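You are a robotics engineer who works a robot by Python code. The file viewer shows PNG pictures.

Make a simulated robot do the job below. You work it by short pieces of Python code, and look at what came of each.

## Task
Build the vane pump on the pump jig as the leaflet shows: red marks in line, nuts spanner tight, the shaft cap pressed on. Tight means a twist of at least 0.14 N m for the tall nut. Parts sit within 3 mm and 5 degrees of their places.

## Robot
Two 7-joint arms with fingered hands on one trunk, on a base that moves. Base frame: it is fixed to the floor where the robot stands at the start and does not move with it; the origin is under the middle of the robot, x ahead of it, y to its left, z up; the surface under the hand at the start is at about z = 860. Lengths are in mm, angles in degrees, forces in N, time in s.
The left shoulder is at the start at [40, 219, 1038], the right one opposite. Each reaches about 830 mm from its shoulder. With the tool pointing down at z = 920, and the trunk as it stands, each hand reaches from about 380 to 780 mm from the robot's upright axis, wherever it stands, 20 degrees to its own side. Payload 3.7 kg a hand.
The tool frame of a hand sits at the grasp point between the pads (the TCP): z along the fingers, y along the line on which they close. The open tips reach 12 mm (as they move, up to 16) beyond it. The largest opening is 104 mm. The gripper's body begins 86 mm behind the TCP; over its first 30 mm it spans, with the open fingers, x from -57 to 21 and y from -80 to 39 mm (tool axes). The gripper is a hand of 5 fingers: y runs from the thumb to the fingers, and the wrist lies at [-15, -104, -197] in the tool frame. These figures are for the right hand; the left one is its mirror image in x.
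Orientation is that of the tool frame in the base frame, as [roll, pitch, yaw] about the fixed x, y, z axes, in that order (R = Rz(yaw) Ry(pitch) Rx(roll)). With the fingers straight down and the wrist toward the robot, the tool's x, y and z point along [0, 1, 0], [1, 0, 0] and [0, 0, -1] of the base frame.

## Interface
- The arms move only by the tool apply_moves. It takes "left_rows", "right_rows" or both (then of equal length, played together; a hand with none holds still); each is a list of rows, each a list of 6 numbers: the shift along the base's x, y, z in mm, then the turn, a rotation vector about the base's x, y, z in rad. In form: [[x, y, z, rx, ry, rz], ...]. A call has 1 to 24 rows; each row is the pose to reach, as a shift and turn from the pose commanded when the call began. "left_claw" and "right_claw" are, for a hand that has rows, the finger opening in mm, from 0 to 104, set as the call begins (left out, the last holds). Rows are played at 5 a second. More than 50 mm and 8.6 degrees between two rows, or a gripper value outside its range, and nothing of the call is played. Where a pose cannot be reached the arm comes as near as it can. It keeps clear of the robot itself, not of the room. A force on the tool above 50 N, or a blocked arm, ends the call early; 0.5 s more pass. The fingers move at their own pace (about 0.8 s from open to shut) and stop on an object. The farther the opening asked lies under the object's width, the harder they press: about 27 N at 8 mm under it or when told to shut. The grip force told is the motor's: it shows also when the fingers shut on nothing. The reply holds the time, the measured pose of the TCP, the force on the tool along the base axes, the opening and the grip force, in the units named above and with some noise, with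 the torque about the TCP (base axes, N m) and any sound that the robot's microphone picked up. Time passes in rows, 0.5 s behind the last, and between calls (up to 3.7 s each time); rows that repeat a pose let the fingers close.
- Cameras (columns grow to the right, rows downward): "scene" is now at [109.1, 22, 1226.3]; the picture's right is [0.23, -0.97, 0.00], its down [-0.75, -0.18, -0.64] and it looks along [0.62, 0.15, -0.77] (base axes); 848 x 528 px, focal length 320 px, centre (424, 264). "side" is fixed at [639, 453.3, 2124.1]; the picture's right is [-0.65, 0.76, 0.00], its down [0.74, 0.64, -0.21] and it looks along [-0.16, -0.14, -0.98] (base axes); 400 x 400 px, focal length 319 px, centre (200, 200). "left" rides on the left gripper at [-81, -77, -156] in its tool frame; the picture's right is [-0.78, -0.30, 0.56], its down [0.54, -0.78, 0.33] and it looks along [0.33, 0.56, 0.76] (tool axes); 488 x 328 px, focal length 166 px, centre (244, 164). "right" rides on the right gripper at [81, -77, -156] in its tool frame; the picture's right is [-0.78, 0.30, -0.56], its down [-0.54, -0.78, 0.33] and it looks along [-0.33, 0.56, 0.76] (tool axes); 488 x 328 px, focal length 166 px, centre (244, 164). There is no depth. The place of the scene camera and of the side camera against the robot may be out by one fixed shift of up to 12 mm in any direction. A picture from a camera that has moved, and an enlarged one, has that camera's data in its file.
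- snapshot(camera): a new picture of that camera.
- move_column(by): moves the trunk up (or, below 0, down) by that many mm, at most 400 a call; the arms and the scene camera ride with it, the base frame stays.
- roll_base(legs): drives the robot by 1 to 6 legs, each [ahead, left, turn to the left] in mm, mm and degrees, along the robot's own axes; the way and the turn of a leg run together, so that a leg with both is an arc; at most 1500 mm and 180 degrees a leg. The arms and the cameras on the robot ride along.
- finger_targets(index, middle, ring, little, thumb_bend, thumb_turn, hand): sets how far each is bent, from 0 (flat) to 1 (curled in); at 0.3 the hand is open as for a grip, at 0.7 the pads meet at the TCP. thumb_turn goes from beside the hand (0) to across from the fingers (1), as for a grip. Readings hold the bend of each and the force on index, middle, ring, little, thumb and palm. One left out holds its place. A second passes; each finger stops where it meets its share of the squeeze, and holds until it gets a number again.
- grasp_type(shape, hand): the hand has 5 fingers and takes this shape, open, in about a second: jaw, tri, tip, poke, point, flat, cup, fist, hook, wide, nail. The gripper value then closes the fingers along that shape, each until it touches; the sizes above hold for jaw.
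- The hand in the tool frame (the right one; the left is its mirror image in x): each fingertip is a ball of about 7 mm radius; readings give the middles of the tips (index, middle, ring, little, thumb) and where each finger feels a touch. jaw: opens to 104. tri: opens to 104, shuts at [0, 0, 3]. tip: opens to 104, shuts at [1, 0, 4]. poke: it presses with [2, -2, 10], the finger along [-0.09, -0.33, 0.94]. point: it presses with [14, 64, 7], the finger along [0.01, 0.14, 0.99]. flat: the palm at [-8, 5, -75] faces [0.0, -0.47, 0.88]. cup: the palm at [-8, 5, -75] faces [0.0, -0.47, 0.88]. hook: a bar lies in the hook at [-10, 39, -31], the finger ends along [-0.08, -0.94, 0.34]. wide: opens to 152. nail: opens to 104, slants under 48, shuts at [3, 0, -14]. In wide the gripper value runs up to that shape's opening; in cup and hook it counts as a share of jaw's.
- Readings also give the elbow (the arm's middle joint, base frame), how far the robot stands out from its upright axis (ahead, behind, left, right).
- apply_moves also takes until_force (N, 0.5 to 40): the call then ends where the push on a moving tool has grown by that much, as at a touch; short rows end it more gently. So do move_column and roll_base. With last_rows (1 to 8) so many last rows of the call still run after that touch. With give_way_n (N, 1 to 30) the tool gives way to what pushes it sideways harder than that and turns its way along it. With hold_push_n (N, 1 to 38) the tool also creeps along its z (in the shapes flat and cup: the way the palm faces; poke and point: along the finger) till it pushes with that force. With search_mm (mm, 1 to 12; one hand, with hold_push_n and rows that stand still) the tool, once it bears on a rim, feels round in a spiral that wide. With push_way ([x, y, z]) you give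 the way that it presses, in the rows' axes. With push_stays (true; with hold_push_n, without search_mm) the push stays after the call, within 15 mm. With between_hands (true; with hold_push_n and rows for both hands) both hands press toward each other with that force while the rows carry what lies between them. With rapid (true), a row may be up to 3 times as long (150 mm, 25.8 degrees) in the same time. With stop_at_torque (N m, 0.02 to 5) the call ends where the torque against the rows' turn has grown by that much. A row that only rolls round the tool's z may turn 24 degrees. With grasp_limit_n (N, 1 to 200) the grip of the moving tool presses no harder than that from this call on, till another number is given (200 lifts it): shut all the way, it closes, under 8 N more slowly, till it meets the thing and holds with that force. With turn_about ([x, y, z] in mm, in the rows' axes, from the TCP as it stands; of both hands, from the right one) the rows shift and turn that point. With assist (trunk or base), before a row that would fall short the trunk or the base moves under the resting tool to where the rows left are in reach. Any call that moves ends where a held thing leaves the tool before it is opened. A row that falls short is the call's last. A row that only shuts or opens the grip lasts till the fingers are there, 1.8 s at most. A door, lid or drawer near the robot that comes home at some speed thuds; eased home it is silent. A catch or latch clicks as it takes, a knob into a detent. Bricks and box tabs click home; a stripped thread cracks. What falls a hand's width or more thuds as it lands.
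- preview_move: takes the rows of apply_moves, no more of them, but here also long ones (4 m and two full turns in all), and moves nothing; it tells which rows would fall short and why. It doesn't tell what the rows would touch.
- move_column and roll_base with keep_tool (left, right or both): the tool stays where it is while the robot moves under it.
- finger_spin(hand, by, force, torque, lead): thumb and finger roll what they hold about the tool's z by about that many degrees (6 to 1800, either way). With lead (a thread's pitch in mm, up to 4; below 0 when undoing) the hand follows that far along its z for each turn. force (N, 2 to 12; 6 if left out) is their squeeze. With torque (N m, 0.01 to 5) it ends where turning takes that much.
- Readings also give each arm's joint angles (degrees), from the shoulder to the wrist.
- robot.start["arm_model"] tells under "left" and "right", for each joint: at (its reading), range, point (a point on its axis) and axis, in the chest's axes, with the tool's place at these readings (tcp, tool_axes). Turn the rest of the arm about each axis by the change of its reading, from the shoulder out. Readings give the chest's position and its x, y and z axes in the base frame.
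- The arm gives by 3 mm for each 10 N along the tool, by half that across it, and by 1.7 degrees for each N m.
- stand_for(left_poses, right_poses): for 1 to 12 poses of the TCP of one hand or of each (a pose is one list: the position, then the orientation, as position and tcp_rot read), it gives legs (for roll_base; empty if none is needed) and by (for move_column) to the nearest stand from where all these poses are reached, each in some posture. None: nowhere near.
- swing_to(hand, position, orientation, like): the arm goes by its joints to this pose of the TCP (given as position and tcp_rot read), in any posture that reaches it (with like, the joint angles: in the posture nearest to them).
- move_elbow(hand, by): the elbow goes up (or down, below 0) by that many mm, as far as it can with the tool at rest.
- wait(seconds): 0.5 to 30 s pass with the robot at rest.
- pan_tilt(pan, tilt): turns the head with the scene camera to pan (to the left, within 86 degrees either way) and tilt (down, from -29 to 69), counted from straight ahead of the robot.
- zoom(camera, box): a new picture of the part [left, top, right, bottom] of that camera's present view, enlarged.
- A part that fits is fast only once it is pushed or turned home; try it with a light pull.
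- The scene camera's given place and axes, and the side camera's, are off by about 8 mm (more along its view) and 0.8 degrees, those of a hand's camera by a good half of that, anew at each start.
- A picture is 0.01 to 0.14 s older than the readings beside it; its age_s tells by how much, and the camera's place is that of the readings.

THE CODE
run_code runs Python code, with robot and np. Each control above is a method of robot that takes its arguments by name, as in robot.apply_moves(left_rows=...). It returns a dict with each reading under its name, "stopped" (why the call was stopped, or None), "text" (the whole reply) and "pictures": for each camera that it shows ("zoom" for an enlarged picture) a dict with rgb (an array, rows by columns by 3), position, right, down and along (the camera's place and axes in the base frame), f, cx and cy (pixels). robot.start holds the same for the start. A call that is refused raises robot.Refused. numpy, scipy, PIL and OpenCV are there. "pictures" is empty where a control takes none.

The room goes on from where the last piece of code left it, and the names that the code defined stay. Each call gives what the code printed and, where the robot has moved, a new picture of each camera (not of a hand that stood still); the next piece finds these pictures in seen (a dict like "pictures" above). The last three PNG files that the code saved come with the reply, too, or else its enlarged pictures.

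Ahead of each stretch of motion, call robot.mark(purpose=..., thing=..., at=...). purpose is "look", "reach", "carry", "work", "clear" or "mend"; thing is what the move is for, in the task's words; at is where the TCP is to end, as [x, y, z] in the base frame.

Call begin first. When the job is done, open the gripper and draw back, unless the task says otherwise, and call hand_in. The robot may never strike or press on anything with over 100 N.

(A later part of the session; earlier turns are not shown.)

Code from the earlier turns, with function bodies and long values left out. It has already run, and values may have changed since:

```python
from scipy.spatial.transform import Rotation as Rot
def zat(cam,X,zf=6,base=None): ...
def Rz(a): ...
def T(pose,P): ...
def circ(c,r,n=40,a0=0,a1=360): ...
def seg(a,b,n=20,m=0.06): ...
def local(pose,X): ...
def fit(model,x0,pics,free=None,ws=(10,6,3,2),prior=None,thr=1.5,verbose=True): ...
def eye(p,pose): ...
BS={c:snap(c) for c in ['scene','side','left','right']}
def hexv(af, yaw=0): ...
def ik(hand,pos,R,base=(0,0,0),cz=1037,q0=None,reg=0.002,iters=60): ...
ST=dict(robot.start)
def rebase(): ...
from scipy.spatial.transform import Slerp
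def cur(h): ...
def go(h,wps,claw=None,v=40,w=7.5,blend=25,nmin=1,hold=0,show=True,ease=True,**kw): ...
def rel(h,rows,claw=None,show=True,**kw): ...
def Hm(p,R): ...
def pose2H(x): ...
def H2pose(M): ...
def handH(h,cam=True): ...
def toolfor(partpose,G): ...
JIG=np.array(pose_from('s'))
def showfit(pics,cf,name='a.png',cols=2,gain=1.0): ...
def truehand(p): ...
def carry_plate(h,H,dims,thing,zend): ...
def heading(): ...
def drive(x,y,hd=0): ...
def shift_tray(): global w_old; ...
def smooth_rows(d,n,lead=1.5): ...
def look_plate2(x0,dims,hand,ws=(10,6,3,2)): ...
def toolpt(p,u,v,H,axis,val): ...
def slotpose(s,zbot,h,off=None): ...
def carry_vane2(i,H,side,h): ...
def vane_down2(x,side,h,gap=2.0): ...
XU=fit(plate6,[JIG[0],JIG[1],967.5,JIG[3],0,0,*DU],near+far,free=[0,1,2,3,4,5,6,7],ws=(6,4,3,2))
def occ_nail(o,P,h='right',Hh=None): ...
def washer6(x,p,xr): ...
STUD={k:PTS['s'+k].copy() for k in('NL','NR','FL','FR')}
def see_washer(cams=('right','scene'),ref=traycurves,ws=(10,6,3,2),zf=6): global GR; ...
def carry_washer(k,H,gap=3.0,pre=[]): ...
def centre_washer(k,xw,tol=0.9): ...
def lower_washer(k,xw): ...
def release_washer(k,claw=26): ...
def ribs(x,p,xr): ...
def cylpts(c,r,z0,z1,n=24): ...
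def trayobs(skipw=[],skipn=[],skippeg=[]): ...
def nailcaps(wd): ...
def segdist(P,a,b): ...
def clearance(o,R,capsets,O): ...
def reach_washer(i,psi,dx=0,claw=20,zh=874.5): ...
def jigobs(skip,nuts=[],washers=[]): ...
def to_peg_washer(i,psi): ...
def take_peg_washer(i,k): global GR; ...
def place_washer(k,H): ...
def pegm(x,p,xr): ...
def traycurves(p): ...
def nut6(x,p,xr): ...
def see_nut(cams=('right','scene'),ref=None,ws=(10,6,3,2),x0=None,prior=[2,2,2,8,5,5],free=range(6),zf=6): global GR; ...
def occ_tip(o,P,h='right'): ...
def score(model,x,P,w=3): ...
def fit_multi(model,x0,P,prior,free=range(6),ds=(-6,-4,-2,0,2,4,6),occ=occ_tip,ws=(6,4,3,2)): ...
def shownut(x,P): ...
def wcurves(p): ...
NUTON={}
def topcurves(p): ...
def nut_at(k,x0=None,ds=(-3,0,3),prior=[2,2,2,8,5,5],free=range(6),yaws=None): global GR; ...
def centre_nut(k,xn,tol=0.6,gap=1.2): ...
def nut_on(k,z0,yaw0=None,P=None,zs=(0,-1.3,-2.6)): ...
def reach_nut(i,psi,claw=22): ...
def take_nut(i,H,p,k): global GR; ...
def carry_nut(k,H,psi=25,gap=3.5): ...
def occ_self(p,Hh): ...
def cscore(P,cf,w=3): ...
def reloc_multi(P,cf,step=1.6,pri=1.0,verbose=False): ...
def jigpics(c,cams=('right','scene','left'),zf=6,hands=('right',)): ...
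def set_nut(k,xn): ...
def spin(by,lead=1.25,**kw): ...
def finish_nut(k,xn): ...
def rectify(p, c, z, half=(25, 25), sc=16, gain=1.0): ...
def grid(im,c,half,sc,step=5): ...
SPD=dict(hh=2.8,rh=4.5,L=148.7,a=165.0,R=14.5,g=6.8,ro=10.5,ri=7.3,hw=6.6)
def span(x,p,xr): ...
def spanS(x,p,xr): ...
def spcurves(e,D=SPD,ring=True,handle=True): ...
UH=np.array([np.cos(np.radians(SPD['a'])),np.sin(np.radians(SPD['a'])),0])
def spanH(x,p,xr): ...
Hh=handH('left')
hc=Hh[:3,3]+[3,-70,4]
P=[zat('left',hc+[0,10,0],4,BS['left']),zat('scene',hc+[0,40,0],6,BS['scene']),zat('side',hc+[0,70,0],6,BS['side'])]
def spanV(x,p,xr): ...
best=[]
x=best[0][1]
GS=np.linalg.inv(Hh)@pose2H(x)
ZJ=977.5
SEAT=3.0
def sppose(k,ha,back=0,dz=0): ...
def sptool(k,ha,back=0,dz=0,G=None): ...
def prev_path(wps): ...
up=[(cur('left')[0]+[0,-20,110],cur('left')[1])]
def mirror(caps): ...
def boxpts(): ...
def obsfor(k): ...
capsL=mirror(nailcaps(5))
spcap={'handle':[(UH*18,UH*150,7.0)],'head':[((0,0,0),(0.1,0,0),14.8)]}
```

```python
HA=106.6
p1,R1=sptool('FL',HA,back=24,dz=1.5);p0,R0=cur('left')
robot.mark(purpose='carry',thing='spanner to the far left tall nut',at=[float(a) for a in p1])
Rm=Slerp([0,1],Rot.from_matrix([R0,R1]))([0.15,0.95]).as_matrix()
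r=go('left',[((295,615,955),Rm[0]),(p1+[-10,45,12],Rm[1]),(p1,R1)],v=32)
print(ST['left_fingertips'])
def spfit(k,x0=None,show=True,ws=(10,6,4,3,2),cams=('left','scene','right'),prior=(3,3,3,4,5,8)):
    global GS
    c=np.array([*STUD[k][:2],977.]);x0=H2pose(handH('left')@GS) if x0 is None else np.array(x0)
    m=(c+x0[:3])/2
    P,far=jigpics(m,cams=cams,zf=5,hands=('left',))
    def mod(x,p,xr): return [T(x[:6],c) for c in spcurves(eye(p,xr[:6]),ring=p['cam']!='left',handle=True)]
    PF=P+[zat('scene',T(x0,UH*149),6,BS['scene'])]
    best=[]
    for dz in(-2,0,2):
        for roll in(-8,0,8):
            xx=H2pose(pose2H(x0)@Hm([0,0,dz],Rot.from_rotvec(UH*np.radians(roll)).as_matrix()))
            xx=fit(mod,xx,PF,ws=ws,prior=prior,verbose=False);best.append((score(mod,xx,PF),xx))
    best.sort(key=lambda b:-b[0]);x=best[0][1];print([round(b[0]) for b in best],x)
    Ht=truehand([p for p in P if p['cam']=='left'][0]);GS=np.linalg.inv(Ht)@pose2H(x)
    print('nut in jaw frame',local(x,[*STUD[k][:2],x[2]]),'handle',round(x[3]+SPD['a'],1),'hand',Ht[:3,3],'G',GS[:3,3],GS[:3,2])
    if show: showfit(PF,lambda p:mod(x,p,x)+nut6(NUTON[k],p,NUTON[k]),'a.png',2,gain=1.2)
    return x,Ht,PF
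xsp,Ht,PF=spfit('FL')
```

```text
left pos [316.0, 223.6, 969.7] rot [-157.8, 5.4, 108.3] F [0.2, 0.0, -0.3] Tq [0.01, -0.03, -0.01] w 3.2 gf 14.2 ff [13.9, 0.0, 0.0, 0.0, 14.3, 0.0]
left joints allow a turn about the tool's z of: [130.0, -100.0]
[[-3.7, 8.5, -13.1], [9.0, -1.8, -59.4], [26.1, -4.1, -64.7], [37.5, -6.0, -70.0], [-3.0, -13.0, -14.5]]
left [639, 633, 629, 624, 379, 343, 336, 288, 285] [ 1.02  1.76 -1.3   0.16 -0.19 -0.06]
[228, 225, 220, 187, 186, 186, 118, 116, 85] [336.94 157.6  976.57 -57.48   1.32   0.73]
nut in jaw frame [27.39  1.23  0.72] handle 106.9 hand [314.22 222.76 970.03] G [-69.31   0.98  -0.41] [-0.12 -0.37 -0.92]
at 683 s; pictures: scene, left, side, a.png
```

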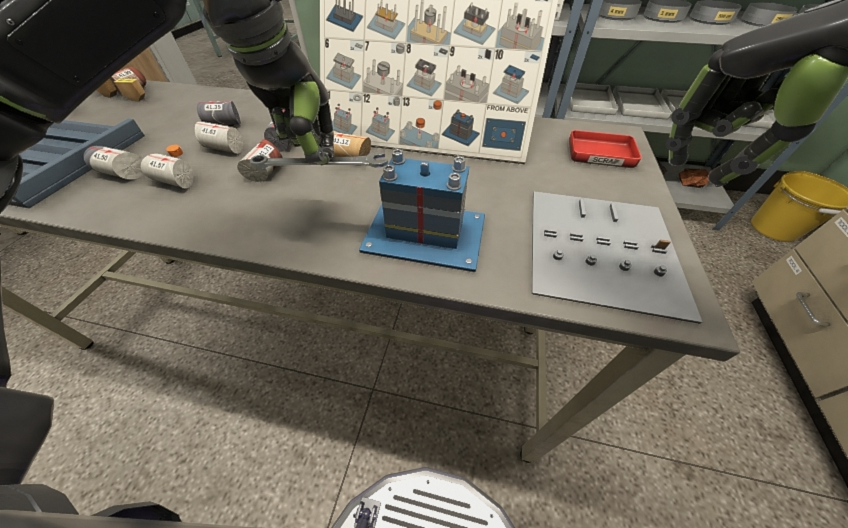

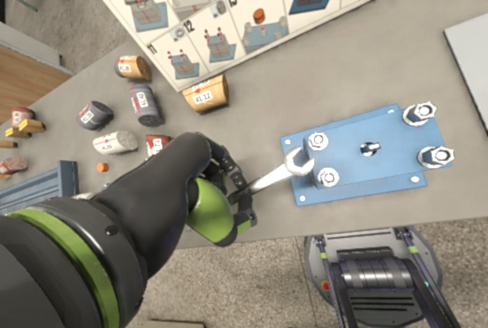

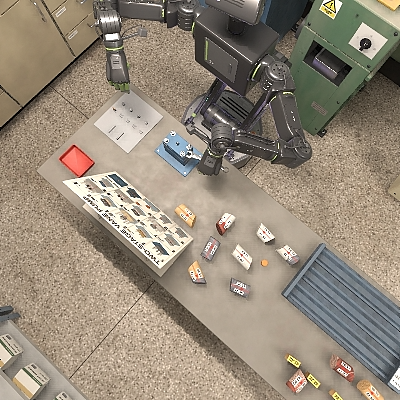

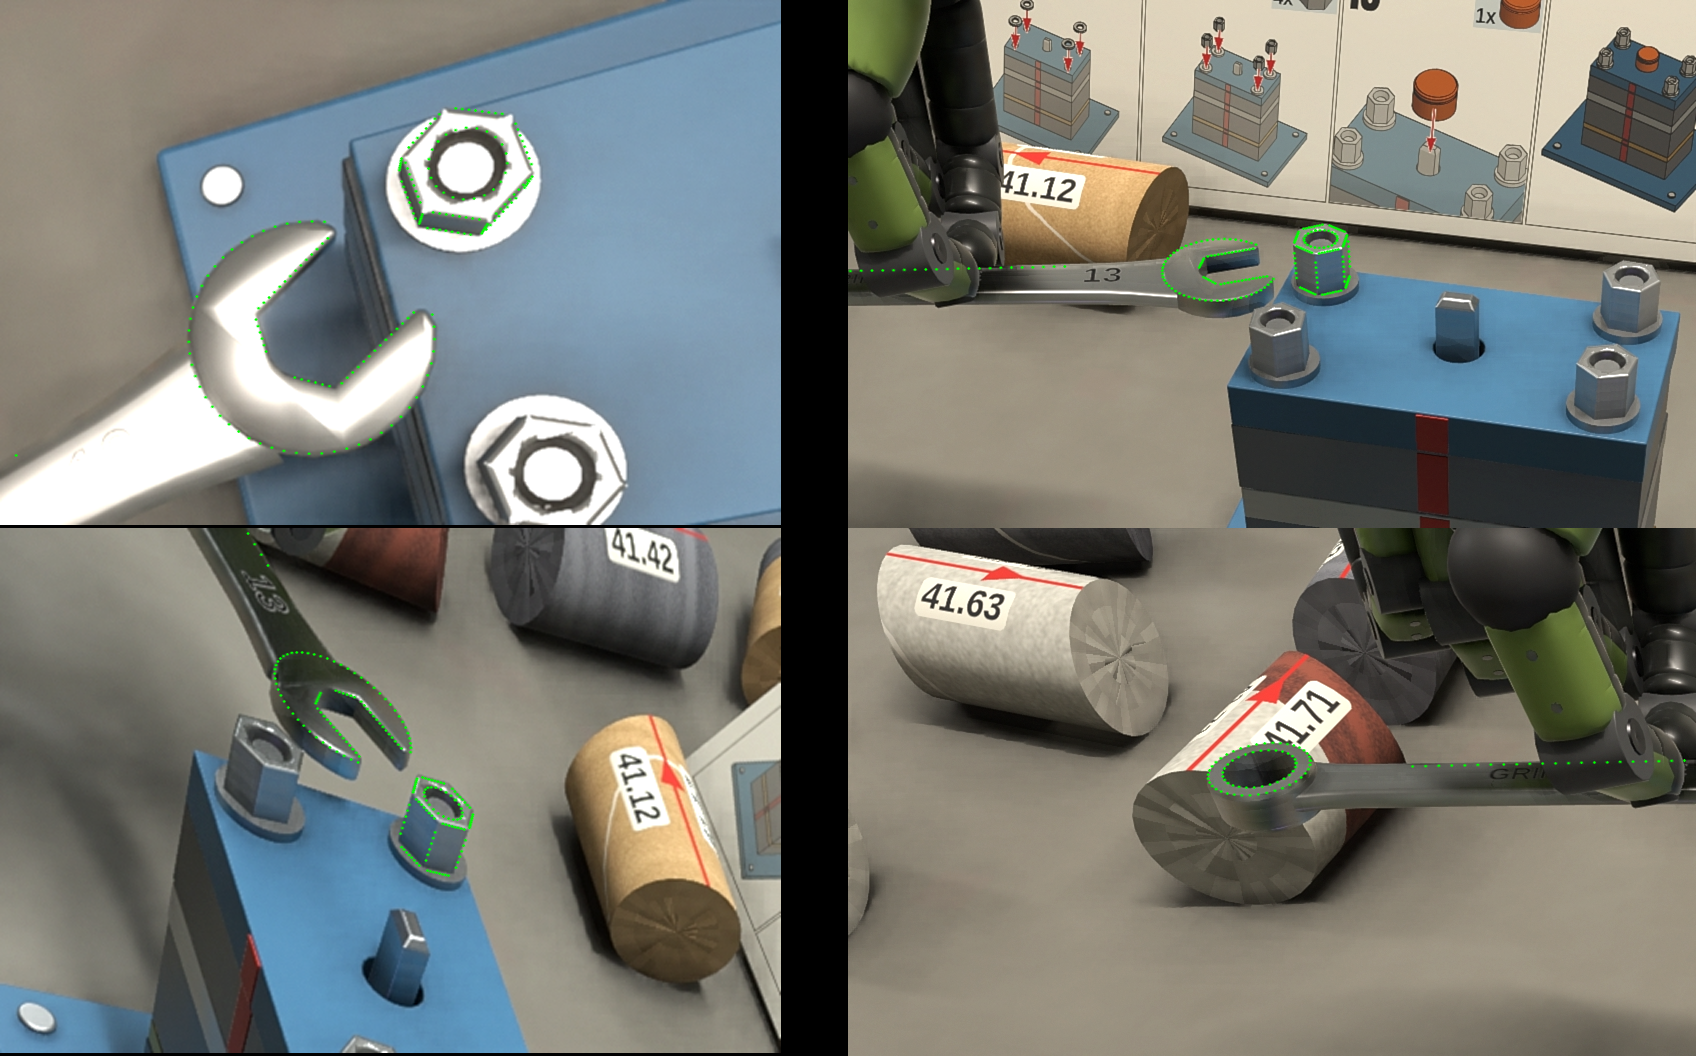

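```python
ZJ=976.5
def jawang(k,near):
    a=NUTON[k][3]+30+SPD['a'];return a+60*np.round((near-a)/60)
def slide_on(k,near,x,Ht,pre=17,uf=3.0):
    ha=jawang(k,near);G=np.linalg.inv(Ht)@pose2H(x);rows=[]
    for b in(pre,12,8,4,1,-0.3):
        p,R=sptool(k,ha,back=b,G=G);rows.append([*(p-Ht[:3,3]),*Rot.from_matrix(R@Ht[:3,:3].T).as_rotvec()])
    return ha,rel('left',rows,until_force=uf)
robot.mark(purpose='work',thing='spanner onto the far left tall nut',at=[float(a) for a in sptool('FL',109)[0]])
ha,r=slide_on('FL',107,xsp,Ht);print(ha)
xsp,Ht,PF=spfit('FL')
```

```text
left pos [327.0, 201.9, 969.1] rot [-158.2, 7.1, 110.3] F [-0.8, 2.3, -0.8] Tq [0.02, -0.03, 0.0] w 3.2 gf 13.6 ff [14.1, 0.0, 0.1, 0.0, 14.5, 0.0]
left joints allow a turn about the tool's z of: [140.0, -100.0]
109.00402367519592
left [531, 523, 513, 454, 385, 357, 321, 310, 304] [ 0.45  1.84 -0.11  0.11 -0.2  -0.22]
[216, 212, 180, 172, 171, 141, 134, 131, 127] [350.99 137.1  977.09 -55.62   0.41   1.32]
nut in jaw frame [2.57 0.31 0.05] handle 108.8 hand [326.23 200.99 969.06] G [-68.99   1.02   0.02] [-0.14 -0.35 -0.93]
at 685 s; pictures: scene, left, side, a.png
```

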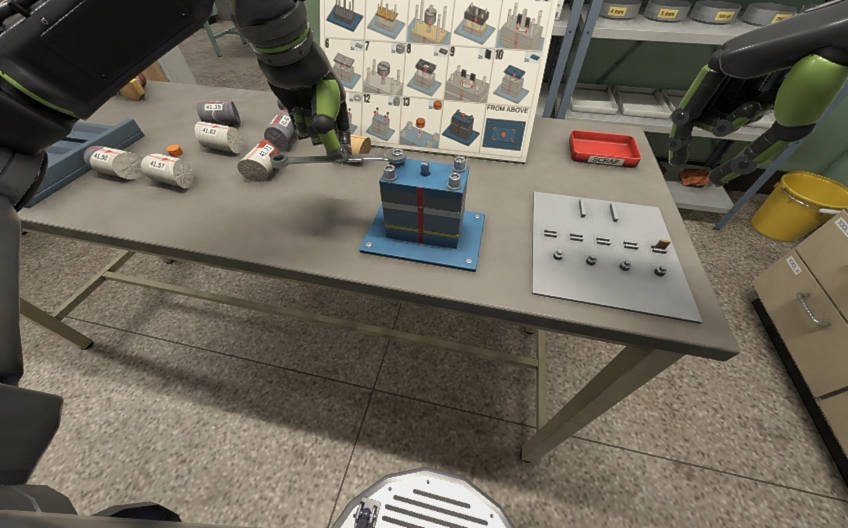

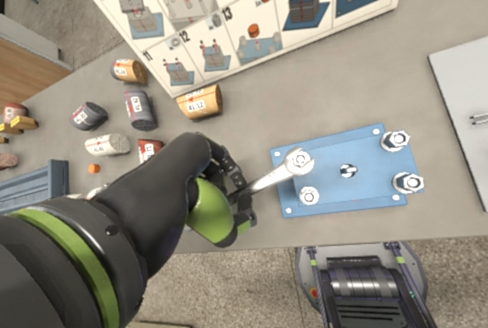

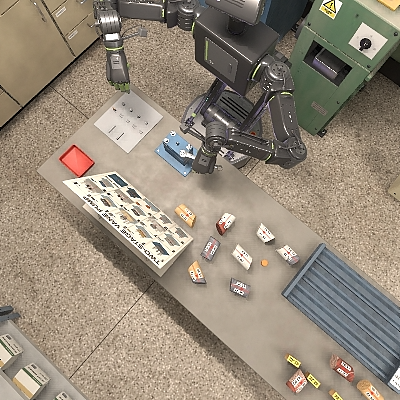

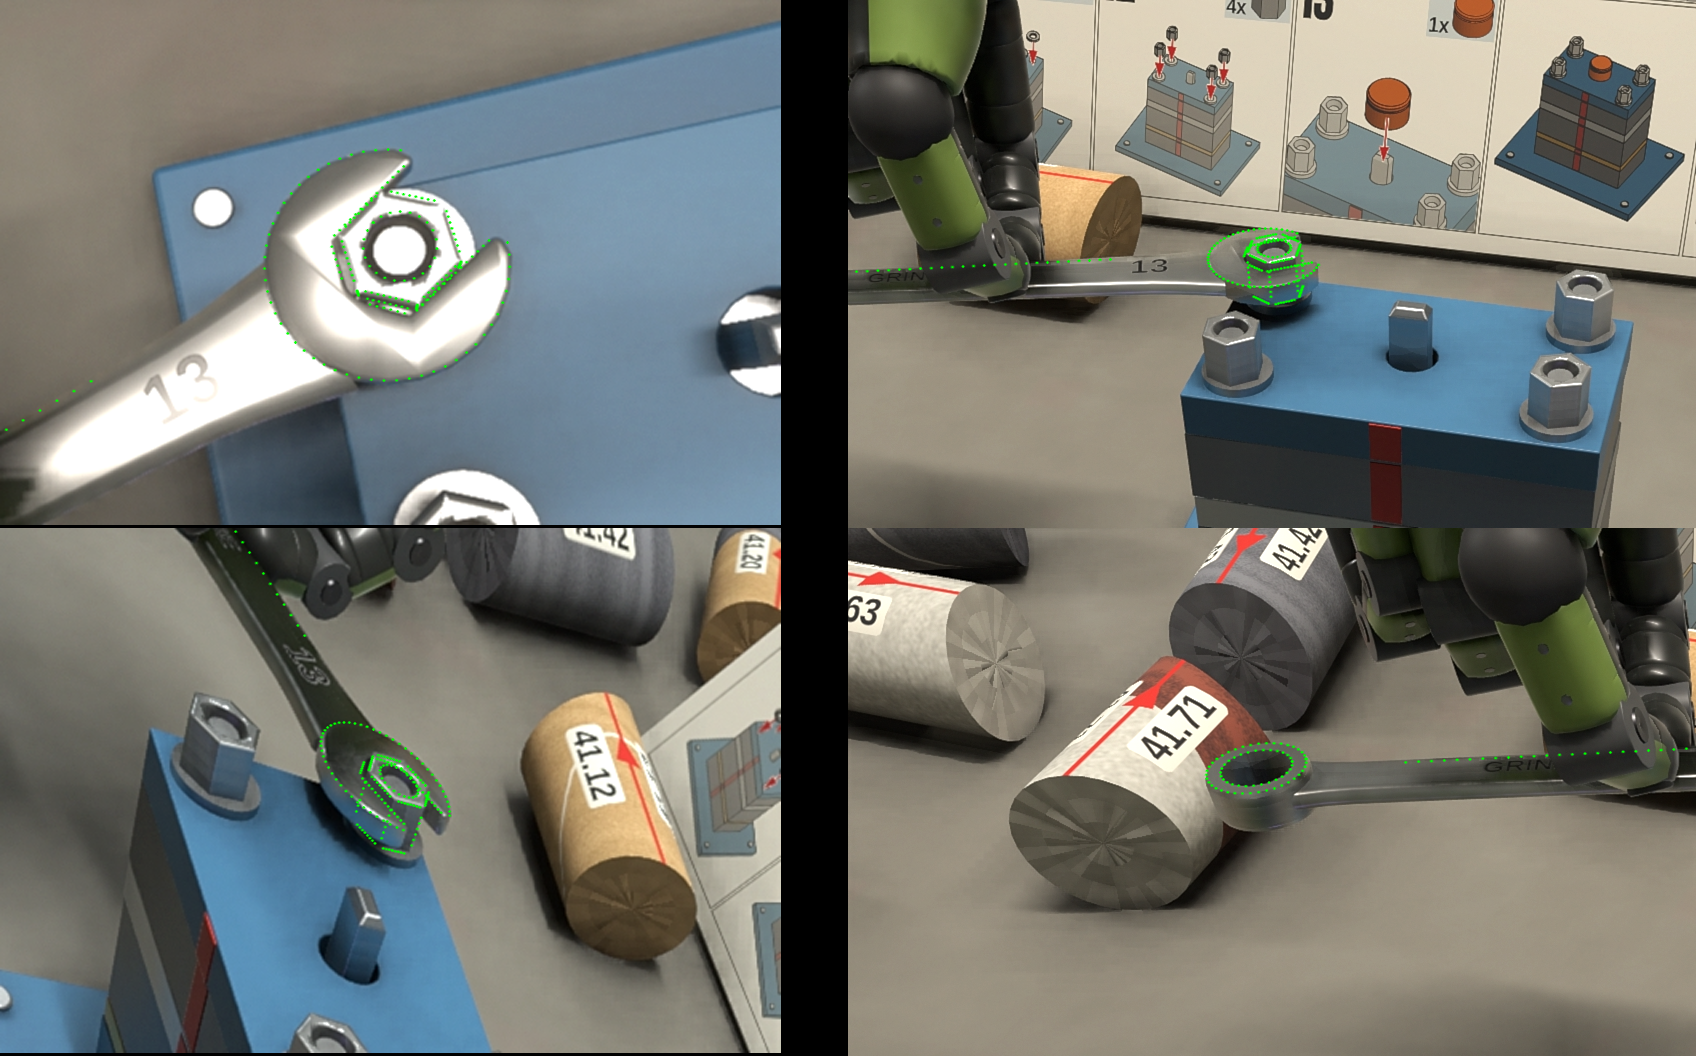

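```python
def twist(k,Hn=None,mean=True):
    o=(Hn if Hn is not None else handH('left'))[:3,3];rv=o[:2]-np.array(STUD[k][:2]);F=np.array(ST['left_mean force' if mean else 'left_ft_force'])
    u=rv/np.linalg.norm(rv);ft=u[0]*F[1]-u[1]*F[0]
    print('r',round(np.linalg.norm(rv),1),'angle',round(np.degrees(np.arctan2(rv[1],rv[0])),1),'Ftan',round(ft,2),'Frad',round(u@F[:2],2),'Fz',F[2],'r x F',round(ft*np.linalg.norm(rv)/1000,3),'Tz',ST['left_wrist_torque'][2])
def swing(k,Ht,deg,step=2.0,hold=3,shift=(0,0,0),**kw):
    n=int(np.ceil(deg/step));rows=[[*(np.array(shift)*min(1,(i+1)/3)),0,0,-np.radians(deg*(i+1)/n)] for i in range(n)];rows+=[rows[-1]]*hold
    ta=[float(a) for a in np.array([*STUD[k][:2],977.])-Ht[:3,3]]
    r=rel('left',rows,turn_about=ta,**kw);twist(k,mean=not r.get('stopped'));return r
def swingend(k,Ht,deg):
    c=np.array([*STUD[k][:2],977.]);return [float(a) for a in c+Rz(-deg)@(Ht[:3,3]-c)]
robot.mark(purpose='work',thing='tighten the far left tall nut',at=swingend('FL',Ht,30))
r=swing('FL',Ht,20,stop_at_torque=0.22,until_force=4.5)
print(ST['text'].split('right_position')[0]);print(ST['text'].split('head pan')[1])
```

```text
left pos [351.5, 206.7, 968.1] rot [-158.4, 6.9, 90.4] F [-2.2, 0.0, -0.4] Tq [-0.04, -0.01, -0.01] w 3.2 gf 13.4 ff [13.3, 0.0, 0.1, 0.1, 15.6, 0.0]
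left joints allow a turn about the tool's z of: [100.0, -100.0]
r 72.2 angle 90.9 Ftan 2.06 Frad 0.28 Fz -0.54 r x F 0.148 Tz -0.01
clock: 687.4
left_position: [351.5, 206.7, 968.1]
left_tcp_rot: [-158.4, 6.9, 90.4]
left_ft_force: [-2.2, 0.0, -0.4]
left_mean force: [-2.06, 0.25, -0.54]
left_wrist_torque: [-0.04, -0.01, -0.01]
left_width: 3.2
left_finger_force: 13.4
left_shape: nail
left_bend: [0.75, 1.0, 1.0, 1.0, 0.5, 1.0]
left_finger forces: [13.3, 0.0, 0.1, 0.1, 15.6, 0.0]
left_fingertips: [[-3.7, 8.5, -13.1], [9.0, -1.8, -59.4], [26.1, -4.1, -64.7], [37.5, -6.0, -70.0], [-3.0, -13.0, -14.5]]
left_touch: [[-4.1, 4.0, -12.5], -, -, -, [-2.7, -8.8, -7.2]]
left_joint angles: [97.6, 46.9, -70.5, 93.2, 89.9, -99.2, 47.8]
left_elbow: [135.4, 436.8, 1063.8]

, tilt: [13.4, 50.5]
at 687 s; pictures: scene, left, side
```

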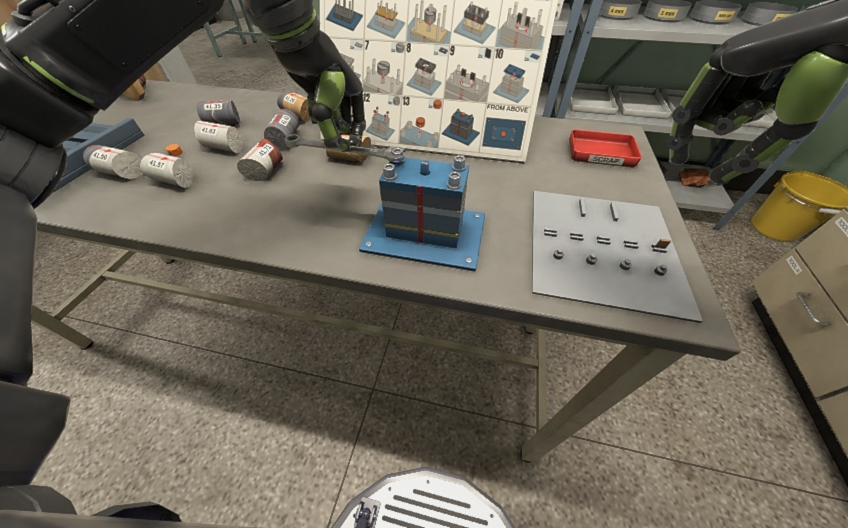

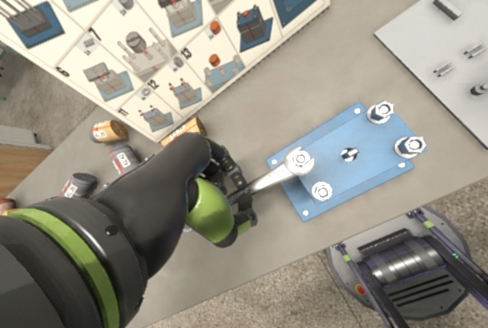

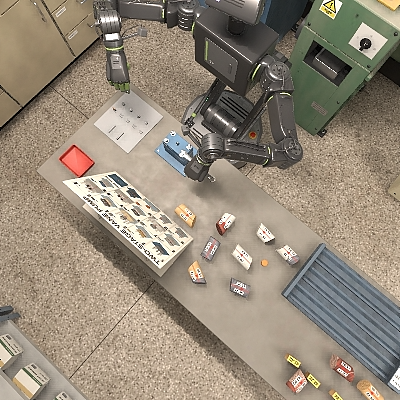

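```python
def nuttop(x,p,xr):
    af=12.93;V=hexv(af);return [T(x[:6],seg((*V[i],0),(*V[(i+1)%6],0),8,.15)) for i in range(6)]+[T(x[:6],circ((0,0,0),4.36,24))]
def peek(k,name='a.png'):
    rebase();c=[*STUD[k][:2],979];Pq=[zat(cm,c,z,BS[cm]) for cm,z in(('left',8),('scene',12),('right',10))]
    return Pq
def nutyaw(k,guess):
    keep=NUTON[k].copy();NUTON[k]=None
    try: P,far=jigpics([*STUD[k][:2],978],cams=('left','scene','right'),zf=6,hands=('left',))
    finally: NUTON[k]=keep
    best=[]
    for d in(-16,-8,0,8,16):
        x=fit(nuttop,[*keep[:3],guess+d,0,0],P,ws=(5,3,2),free=range(4),prior=[.3,.3,.3,15,1,1],verbose=False);best.append((score(nuttop,x,P),x))
    best.sort(key=lambda b:-b[0]);print([(round(b[0]),round(b[1][3]%60,1)) for b in best]);NUTON[k]=best[0][1]
    return P
P=nutyaw('FL',22)
xsp,Ht,PF=spfit('FL')
```

```text
left [462, 460, 451, 406, 372, 268, 268, 266, 245] [ 0.72  0.22 -1.65 -0.03  0.01  0.  ]
[(101, np.float64(16.3)), (95, np.float64(16.9)), (95, np.float64(16.9)), (90, np.float64(20.0)), (78, np.float64(28.7))]
left [564, 559, 443, 431, 366, 333, 330, 310, 278] [ 1.14  1.33 -1.84  0.13 -0.07 -0.19]
[221, 221, 220, 185, 179, 129, 125, 125, 95] [351.95 137.7  976.81 -75.36   0.08   0.35]
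nut in jaw frame [2.65 0.08 0.01] handle 89.0 hand [349.97 206.57 968.39] G [-69.4    1.11  -0.47] [-0.12 -0.36 -0.93]
at 687 s; pictures: a.png
```

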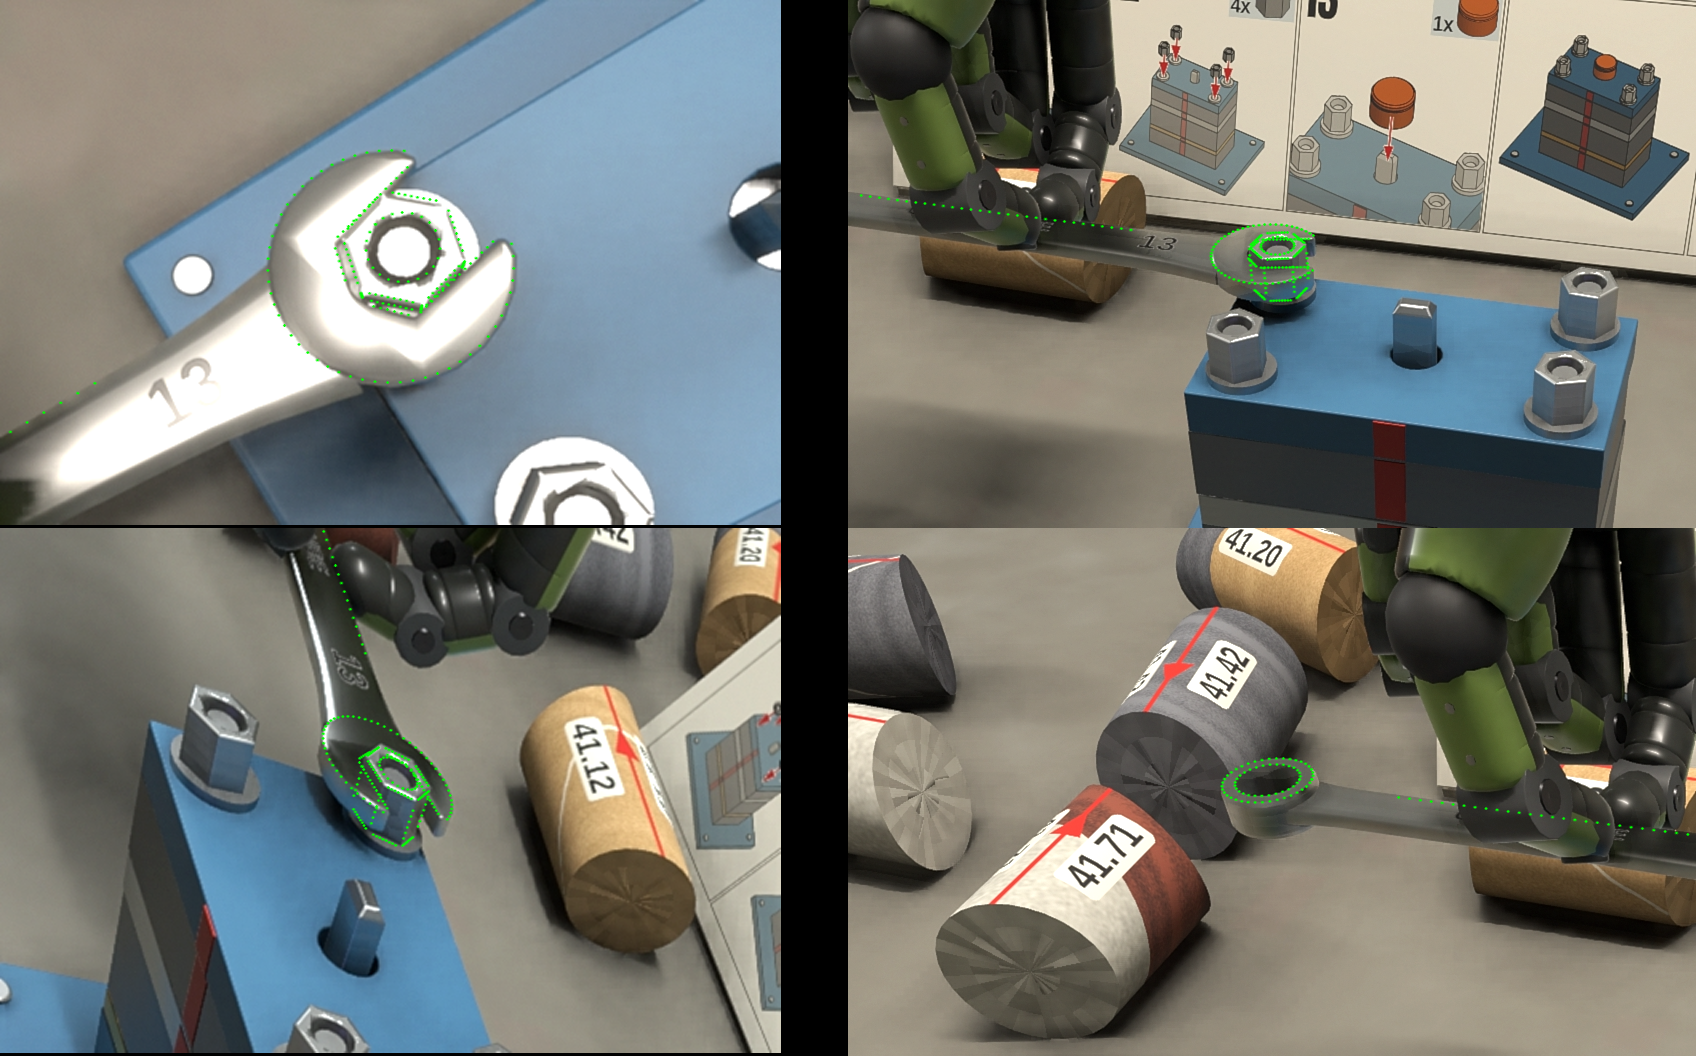

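```python
robot.mark(purpose='work',thing='tighten the far left tall nut',at=swingend('FL',Ht,24))
r=swing('FL',Ht,24,hold=4,stop_at_torque=0.13,until_force=2.5)
print(ST['left_fingertips'],ST['left_touch'])
```

```text
left pos [380.4, 201.4, 970.0] rot [-158.2, 6.8, 66.5] F [-3.6, 0.5, 0.3] Tq [0.0, -0.02, 0.01] w 3.2 gf 14.6 ff [12.6, 0.0, 0.0, 0.1, 15.5, 0.1]
left joints allow a turn about the tool's z of: [70.0, -110.0]
r 71.9 angle 67.3 Ftan 3.13 Frad -1.12 Fz -0.55 r x F 0.225 Tz 0.01
[[-3.7, 8.5, -13.1], [9.0, -1.8, -59.4], [26.1, -4.1, -64.7], [37.5, -6.0, -70.0], [-3.0, -13.0, -14.5]] [[-4.5, 4.1, -11.7], None, None, None, [-2.1, -8.2, -7.1]]
at 691 s; pictures: scene, left, side
```

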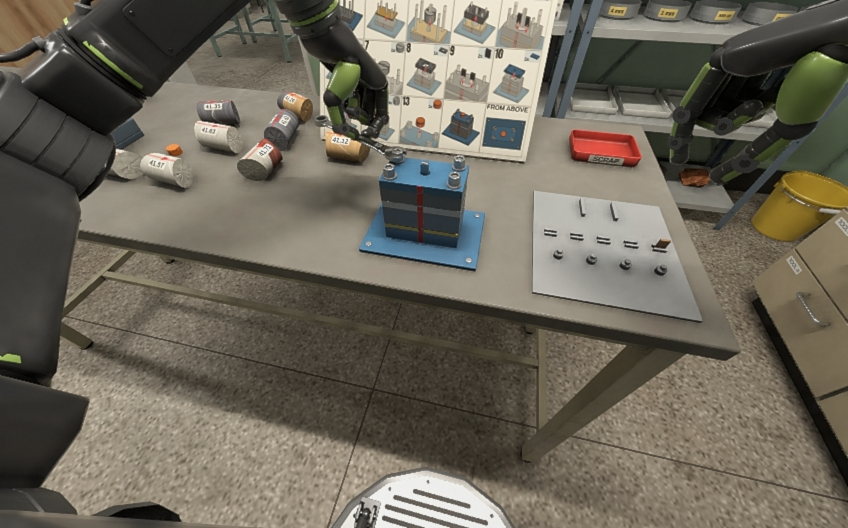

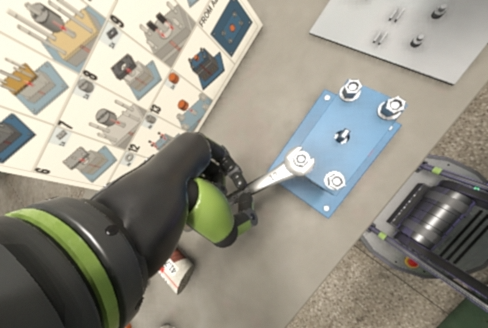

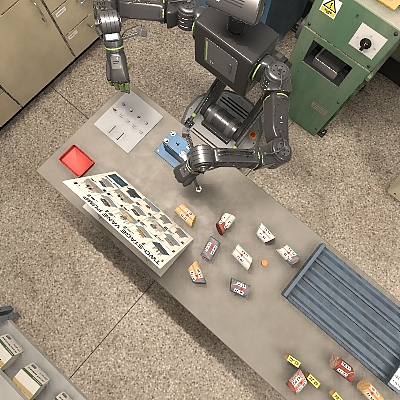

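```python
P=nutyaw('FL',-7)
xsp,Ht,PF=spfit('FL')
def sprows(Ht,G,poses,v=30,w=7.8,nmin=1,first=0.6,last=0.45):
    "poses: list of spanner poses (x,y,z,yaw,rx,ry), first = present; yaw unwrapped"
    Q=np.array(poses,float);L=[max(np.linalg.norm(Q[i+1,:3]-Q[i,:3])/v,abs(Q[i+1,3]-Q[i,3])/w,0.5) for i in range(len(Q)-1)]
    s=np.r_[0,np.cumsum(L)];n=max(int(np.ceil(s[-1]+0.95)),nmin);wt=np.ones(n);wt[0]=first;wt[-1]=last
    rows=[]
    for t in np.cumsum(wt)/wt.sum()*s[-1]:
        q=[np.interp(t,s,Q[:,j]) for j in range(6)];p,R=toolfor(q,G);rows.append([*(p-Ht[:3,3]),*Rot.from_matrix(R@Ht[:3,:3].T).as_rotvec()])
    return [[float(a) for a in r] for r in rows]
print(jawang('NR',213),jawang('NL',170),jawang('FR',7))
ha=jawang('NR',213)
prev_path([sptool('FL',66,24,30),sptool('NL',120,0,35),sptool('NR',170,24,30),sptool('NR',ha,24,30),sptool('NR',ha,24,0),sptool('NR',ha,0,0),sptool('NR',ha-25),sptool('NR',ha-55),sptool('NR',ha-55,24)])
prev_path([sptool('FL',66,24,30),sptool('NL',120,0,35),sptool('NR',170,24,30)]+[sptool('NR',ha+d,10,0) for d in(0,3,6,9,12)])
```

```text
left [446, 445, 438, 416, 361, 299, 255, 245, 235] [-0.05 -0.21 -1.05 -0.01 -0.    0.12]
[(100, np.float64(55.6)), (100, np.float64(54.6)), (99, np.float64(53.3)), (95, np.float64(56.6)), (88, np.float64(48.2))]
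left [571, 542, 489, 469, 398, 389, 350, 321, 304] [ 1.07  0.39 -1.5   0.   -0.23 -0.11]
[267, 265, 265, 264, 263, 205, 163, 131, 119] [353.   137.55 976.86 -99.45   0.62   0.4 ]
nut in jaw frame [2.4  0.1  0.02] handle 64.9 hand [379.55 201.42 969.26] G [-69.58   1.11   0.07] [-0.12 -0.35 -0.93]
215.91657433974 171.87048510612505 9.517138926509716
left hand would fall short: row 4, 5, 6 (row 4: joint 5, 7 at its end (1 is at the shoulder); short by 6.0 mm and 4.0 degrees; another posture of the arm reaches the last pose; with assist the robot looks for a place from which the rows are in reach)

left hand would fall short: row 4, 5, 6, 7, 8 (row 4: joint 5, 7 at its end (1 is at the shoulder); short by 4.0 mm and 3.0 degrees; another posture of the arm reaches the last pose; with assist the robot looks for a place from which the rows are in reach)
at 691 s; pictures: scene, side, a.png
```

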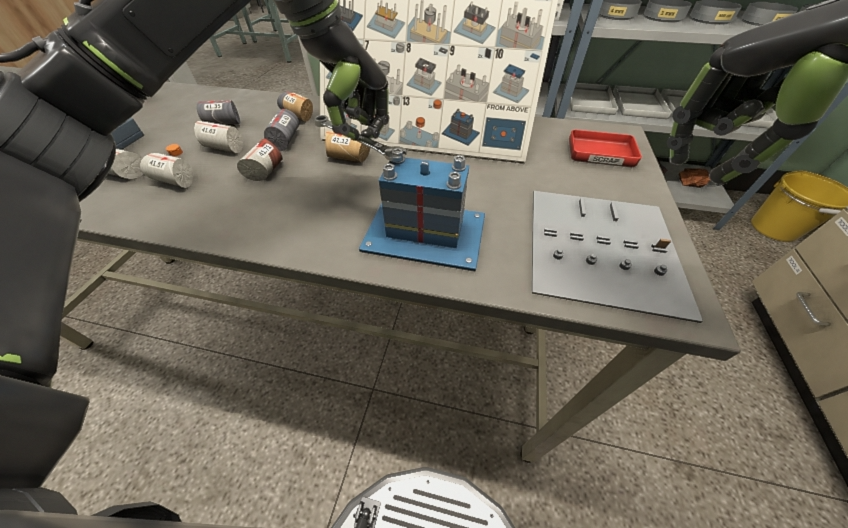

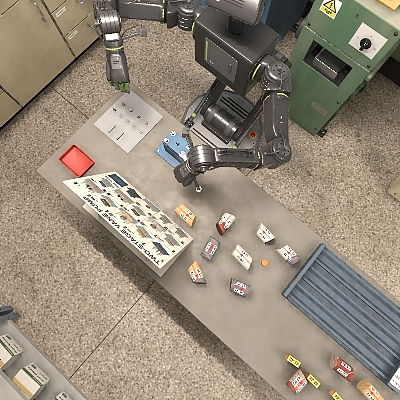

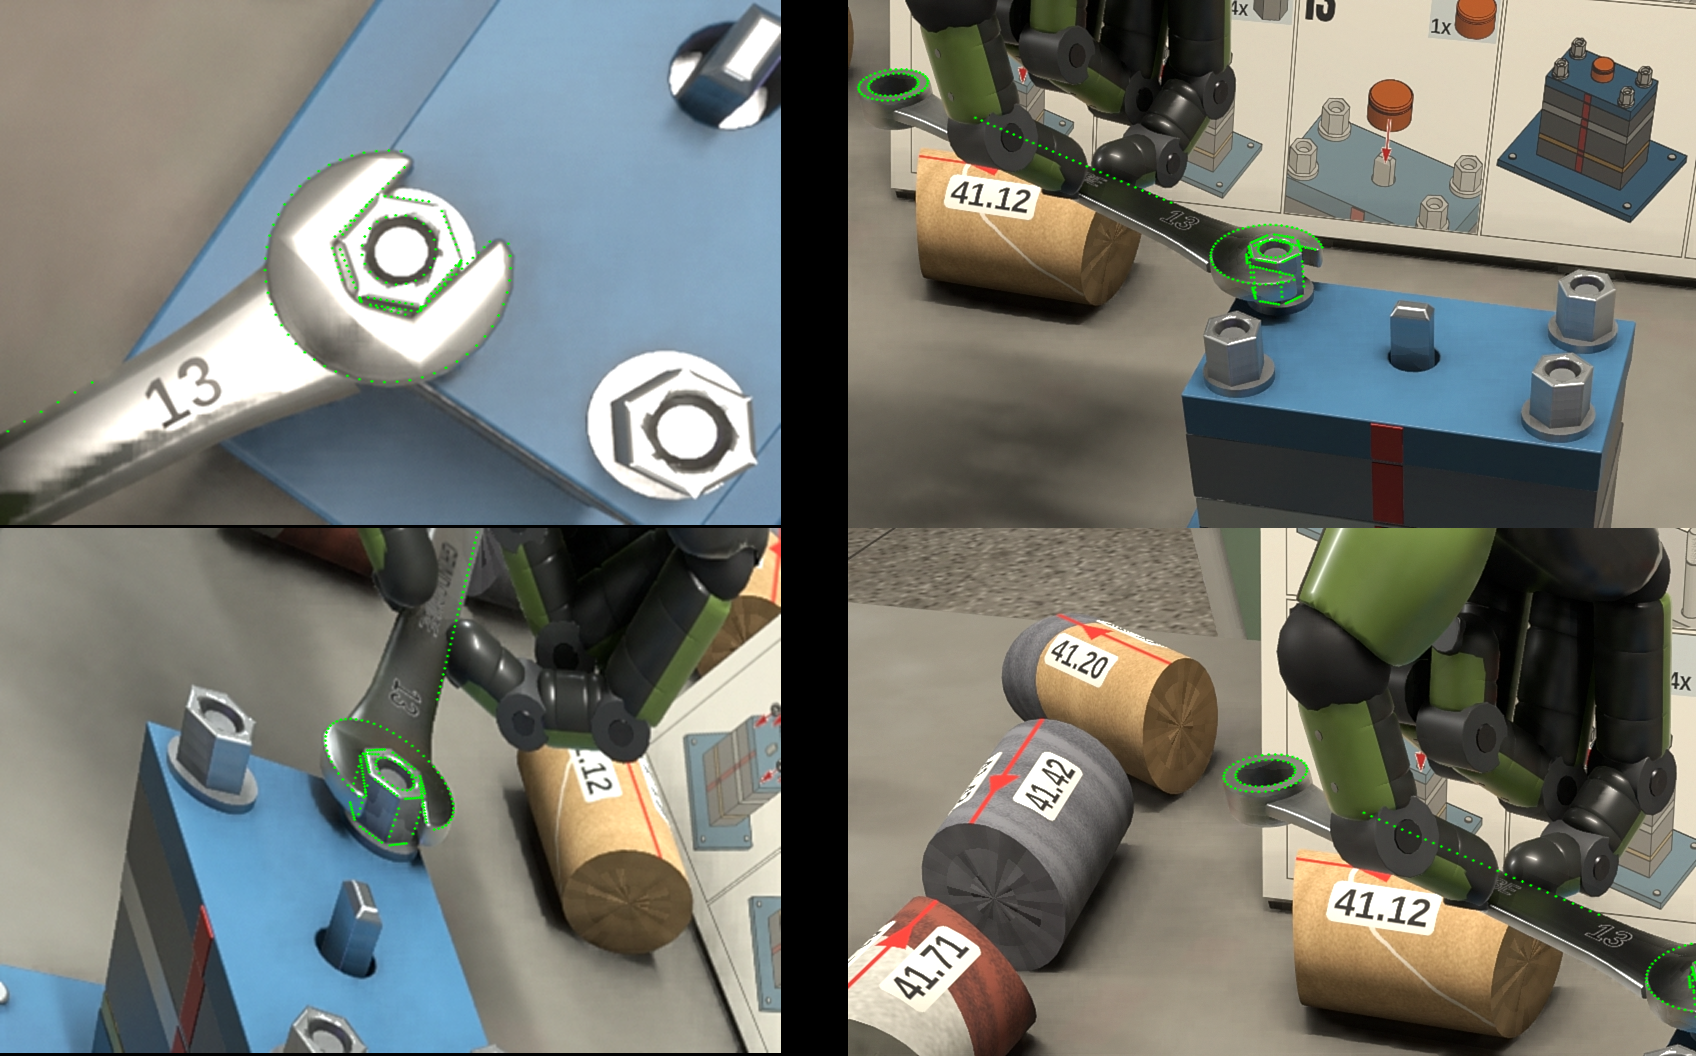

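```python
AM=robot.start['arm_model']['left'];print(AM)
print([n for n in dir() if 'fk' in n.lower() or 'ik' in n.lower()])
print(ST['chest position'],ST['chest axes'])
```

```text
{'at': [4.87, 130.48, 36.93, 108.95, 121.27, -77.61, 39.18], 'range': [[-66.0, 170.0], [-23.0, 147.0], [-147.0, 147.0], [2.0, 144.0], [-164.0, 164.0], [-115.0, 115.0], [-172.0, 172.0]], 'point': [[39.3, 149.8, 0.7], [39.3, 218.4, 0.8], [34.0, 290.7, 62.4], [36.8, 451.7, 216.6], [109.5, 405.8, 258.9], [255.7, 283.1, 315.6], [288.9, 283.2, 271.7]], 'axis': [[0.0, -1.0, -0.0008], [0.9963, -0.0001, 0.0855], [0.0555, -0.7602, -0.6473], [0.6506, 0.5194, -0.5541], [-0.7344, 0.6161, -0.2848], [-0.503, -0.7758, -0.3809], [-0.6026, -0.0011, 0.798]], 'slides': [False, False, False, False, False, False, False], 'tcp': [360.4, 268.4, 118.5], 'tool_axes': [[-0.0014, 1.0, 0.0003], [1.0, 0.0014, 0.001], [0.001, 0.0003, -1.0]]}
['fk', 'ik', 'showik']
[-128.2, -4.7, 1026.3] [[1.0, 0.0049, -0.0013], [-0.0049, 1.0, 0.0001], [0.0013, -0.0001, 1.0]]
at 691 s; pictures: none, as the robot has not moved
```

```python
AM=robot.start['arm_model']
q0=np.array(ST['left_joint angles'])
def track(poses,base,cz,q=None):
    q=q0.copy() if q is None else q;out=[]
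    for p,R in poses:
        q,e,m,el=ik('left',p,R,base,cz,q)
    return q,e,m,el
path=[sptool('NL',100,0,35),sptool('NL',140,0,35),sptool('NR',180,24,30),sptool('NR',200,24,30),sptool('NR',216,22,0)]
for base in((-131,-5,0.3),(-131,-65,0.3),(-131,-5,10),(-131,55,0.3),(-80,-5,0.3),(-80,-65,0)):
    for cz in(976,1026,1076):
        q,e,m,el=track(path,base,cz);print(base,cz,q.round(0),'e',round(e,1),'m',round(m,1),el.round(0))
```

```text
(-131, -5, 0.3) 976 [ 161.  -11. -138.   87.  164.  -86.  172.] e 14.2 m 0.0 [  22.  138. 1263.]
(-131, -5, 0.3) 1026 [ 159.  -14. -140.   93.  164.  -77.  172.] e 18.7 m 0.0 [  31.  125. 1306.]
(-131, -5, 0.3) 1076 [ 156.  -17. -142.   97.  164.  -69.  172.] e 22.8 m 0.0 [  43.  108. 1344.]
(-131, -65, 0.3) 976 [ 163.   -3. -141.   96.  161.  -83.  172.] e 1.9 m 0.0 [  15.  125. 1274.]
(-131, -65, 0.3) 1026 [ 161.   -6. -144.  102.  163.  -74.  172.] e 1.6 m 0.0 [  23.  107. 1319.]
(-131, -65, 0.3) 1076 [ 159.  -11. -147.  106.  164.  -65.  172.] e 1.3 m 0.0 [  37.   85. 1359.]
(-131, -5, 10) 976 [ 157.  -17. -131.   79.  164.  -89.  172.] e 3.3 m 0.0 [  15.  136. 1248.]
(-131, -5, 10) 1026 [ 156.  -19. -133.   85.  164.  -80.  172.] e 5.7 m 0.0 [  20.  123. 1290.]
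(-131, -5, 10) 1076 [ 154.  -23. -136.   89.  164.  -72.  172.] e 10.0 m 0.0 [  31.  108. 1328.]
(-131, 55, 0.3) 976 [ 157.  -19. -135.   76.  164.  -91.  172.] e 30.4 m 0.0 [  35.  156. 1243.]
(-131, 55, 0.3) 1026 [ 156.  -21. -137.   81.  164.  -83.  172.] e 35.6 m 0.0 [  41.  146. 1285.]
(-131, 55, 0.3) 1076 [ 153.  -23. -138.   86.  164.  -75.  172.] e 39.0 m 0.0 [  52.  138. 1325.]
(-80, -5, 0.3) 976 [ 168.  -10. -134.   96.  164.  -84.  172.] e 35.1 m 0.0 [  36.  145. 1277.]
(-80, -5, 0.3) 1026 [ 166.  -13. -135.  102.  164.  -75.  172.] e 39.4 m 0.0 [  46.  129. 1320.]
(-80, -5, 0.3) 1076 [ 163.  -17. -137.  106.  164.  -66.  172.] e 43.4 m 0.0 [  60.  109. 1359.]
(-80, -65, 0) 976 [ 170.   -2. -139.  106.  164.  -81.  172.] e 12.6 m 0.0 [  29.  128. 1286.]
(-80, -65, 0) 1026 [ 169.   -6. -141.  112.  164.  -71.  172.] e 16.3 m 0.0 [  34.  109. 1332.]
(-80, -65, 0) 1076 [ 166.  -10. -142.  116.  164.  -62.  172.] e 19.9 m 0.0 [  52.   86. 1373.]
at 691 s; pictures: none, as the robot has not moved
```

```python
pre=[sptool('FL',66,24,30),sptool('FR',30,24,30),sptool('FR',9.5,24,0),sptool('FR',-32),sptool('FR',-32,24,10)]
for end in(-84,-95,-105,-115,-125,-136):
    print(end,end=' ');prev_path(pre+[sptool('NR',-60,24,10),sptool('NR',-84,24),sptool('NR',-84),sptool('NR',end)])
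q=q0.copy()
for nm,ps in [('FR9',sptool('FR',9.5)),('FR-32',sptool('FR',-32)),('NR-60',sptool('NR',-60)),('NR-84',sptool('NR',-84)),('NR-110',sptool('NR',-110)),('NR-136',sptool('NR',-136))]:
    q,e,m,el=ik('left',*ps,(-131,-5,0.3),1026,q);print(nm,q.round(0),round(e,1),round(m,1),el.round(0),'tcp',ps[0].round(0),'cam',(ps[0]+ps[1]@[-81,-77,-156]).round(0),'wrist',(ps[0]+ps[1]@[15,-104,-197]).round(0))
q=q0.copy()
for nm,ps in [('NL112',sptool('NL',112)),('NR136',sptool('NR',136)),('NR156',sptool('NR',156)),('NR176',sptool('NR',176)),('NR196',sptool('NR',196,20)),('NR206',sptool('NR',206,20))]:
    q,e,m,el=ik('left',*ps,(-131,-5,0.3),1026,q);print(nm,q.round(0),round(e,1),round(m,1),el.round(0),'tcp',ps[0].round(0))
```

```text
-84 left hand would fall short: row 5, 6 (row 5: joint 6 at its end (1 is at the shoulder); short by 27.0 mm and 0.0 degrees; another posture of the arm reaches the last pose; with assist the robot looks for a place from which the rows are in reach)

-95 left hand would fall short: row 5, 6 (row 5: joint 6 at its end (1 is at the shoulder); short by 27.0 mm and 0.0 degrees; another posture of the arm reaches the last pose; with assist the robot looks for a place from which the rows are in reach)

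-105 left hand would fall short: row 5, 6 (row 5: joint 6 at its end (1 is at the shoulder); short by 27.0 mm and 0.0 degrees; another posture of the arm reaches the last pose; with assist the robot looks for a place from which the rows are in reach)

-115 left hand would fall short: row 5, 6 (row 5: joint 6 at its end (1 is at the shoulder); short by 27.0 mm and 0.0 degrees; another posture of the arm reaches the last pose; with assist the robot looks for a place from which the rows are in reach)

-125 left hand would fall short: row 5, 6, 9 (row 5: joint 6 at its end (1 is at the shoulder); short by 27.0 mm and 0.0 degrees; another posture of the arm reaches the last pose; with assist the robot looks for a place from which the rows are in reach)

-136 left hand would fall short: row 5, 6, 9 (row 5: joint 6 at its end (1 is at the shoulder); short by 27.0 mm and 0.0 degrees; another posture of the arm reaches the last pose; with assist the robot looks for a place from which the rows are in reach)

FR9 [ 103.    9.  -81.   42.  107. -100.  -40.] 0.0 15.5 [ 215.  244. 1102.] tcp [423.  69. 968.] cam [ 362.   73. 1150.] wrist [ 459.  103. 1186.]
FR-32 [ 105.  -14.  -75.   10.   98. -114.  -89.] 0.0 1.3 [ 199.  119. 1109.] tcp [416.  18. 968.] cam [ 373.   62. 1150.] wrist [ 466.   20. 1186.]
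NR-60 [ 108.   -2.  -90.   50.  121. -109.  -91.] 0.0 6.1 [ 208.  185. 1126.] tcp [354.  -7. 968.] cam [ 337.   51. 1150.] wrist [ 399.  -29. 1186.]
NR-84 [ 112.   -1.  -94.   60.  124. -109. -107.] 0.0 5.8 [ 202.  188. 1142.] tcp [326. -18. 968.] cam [ 334.   43. 1150.] wrist [ 358.  -56. 1186.]
NR-110 [ 116.    2.  -95.   74.  125. -108. -124.] 0.0 6.9 [ 194.  205. 1163.] tcp [294. -16. 968.] cam [ 328.   35. 1150.] wrist [ 306.  -64. 1186.]
NR-136 [ 119.    7.  -95.   89.  122. -107. -143.] 0.0 8.0 [ 186.  235. 1177.] tcp [266.   0. 968.] cam [ 319.   31. 1150.] wrist [ 255.  -49. 1186.]
NL112 [117.  55. -91. 113.  97. -94.  82.] 0.0 21.4 [  82.  464. 1115.] tcp [284. 200. 968.]
NR136 [ 126.   37. -100.  116.  104.  -92.  125.] 0.0 22.9 [ 123.  388. 1182.] tcp [261. 100. 968.]
NR156 [ 133.   29. -106.  115.  112.  -91.  148.] 0.0 24.0 [ 121.  350. 1218.] tcp [248.  79. 968.]
NR176 [ 140.   19. -114.  111.  123.  -87.  165.] 0.0 6.7 [ 109.  298. 1257.] tcp [243.  54. 968.]
NR196 [ 154.    1. -128.  105.  146.  -77.  172.] 1.4 0.0 [  56.  207. 1308.] tcp [230.  19. 968.]
NR206 [ 158.   -7. -135.   99.  158.  -75.  172.] 1.7 0.0 [  37.  160. 1312.] tcp [237.   5. 968.]
at 691 s; pictures: scene, side
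```

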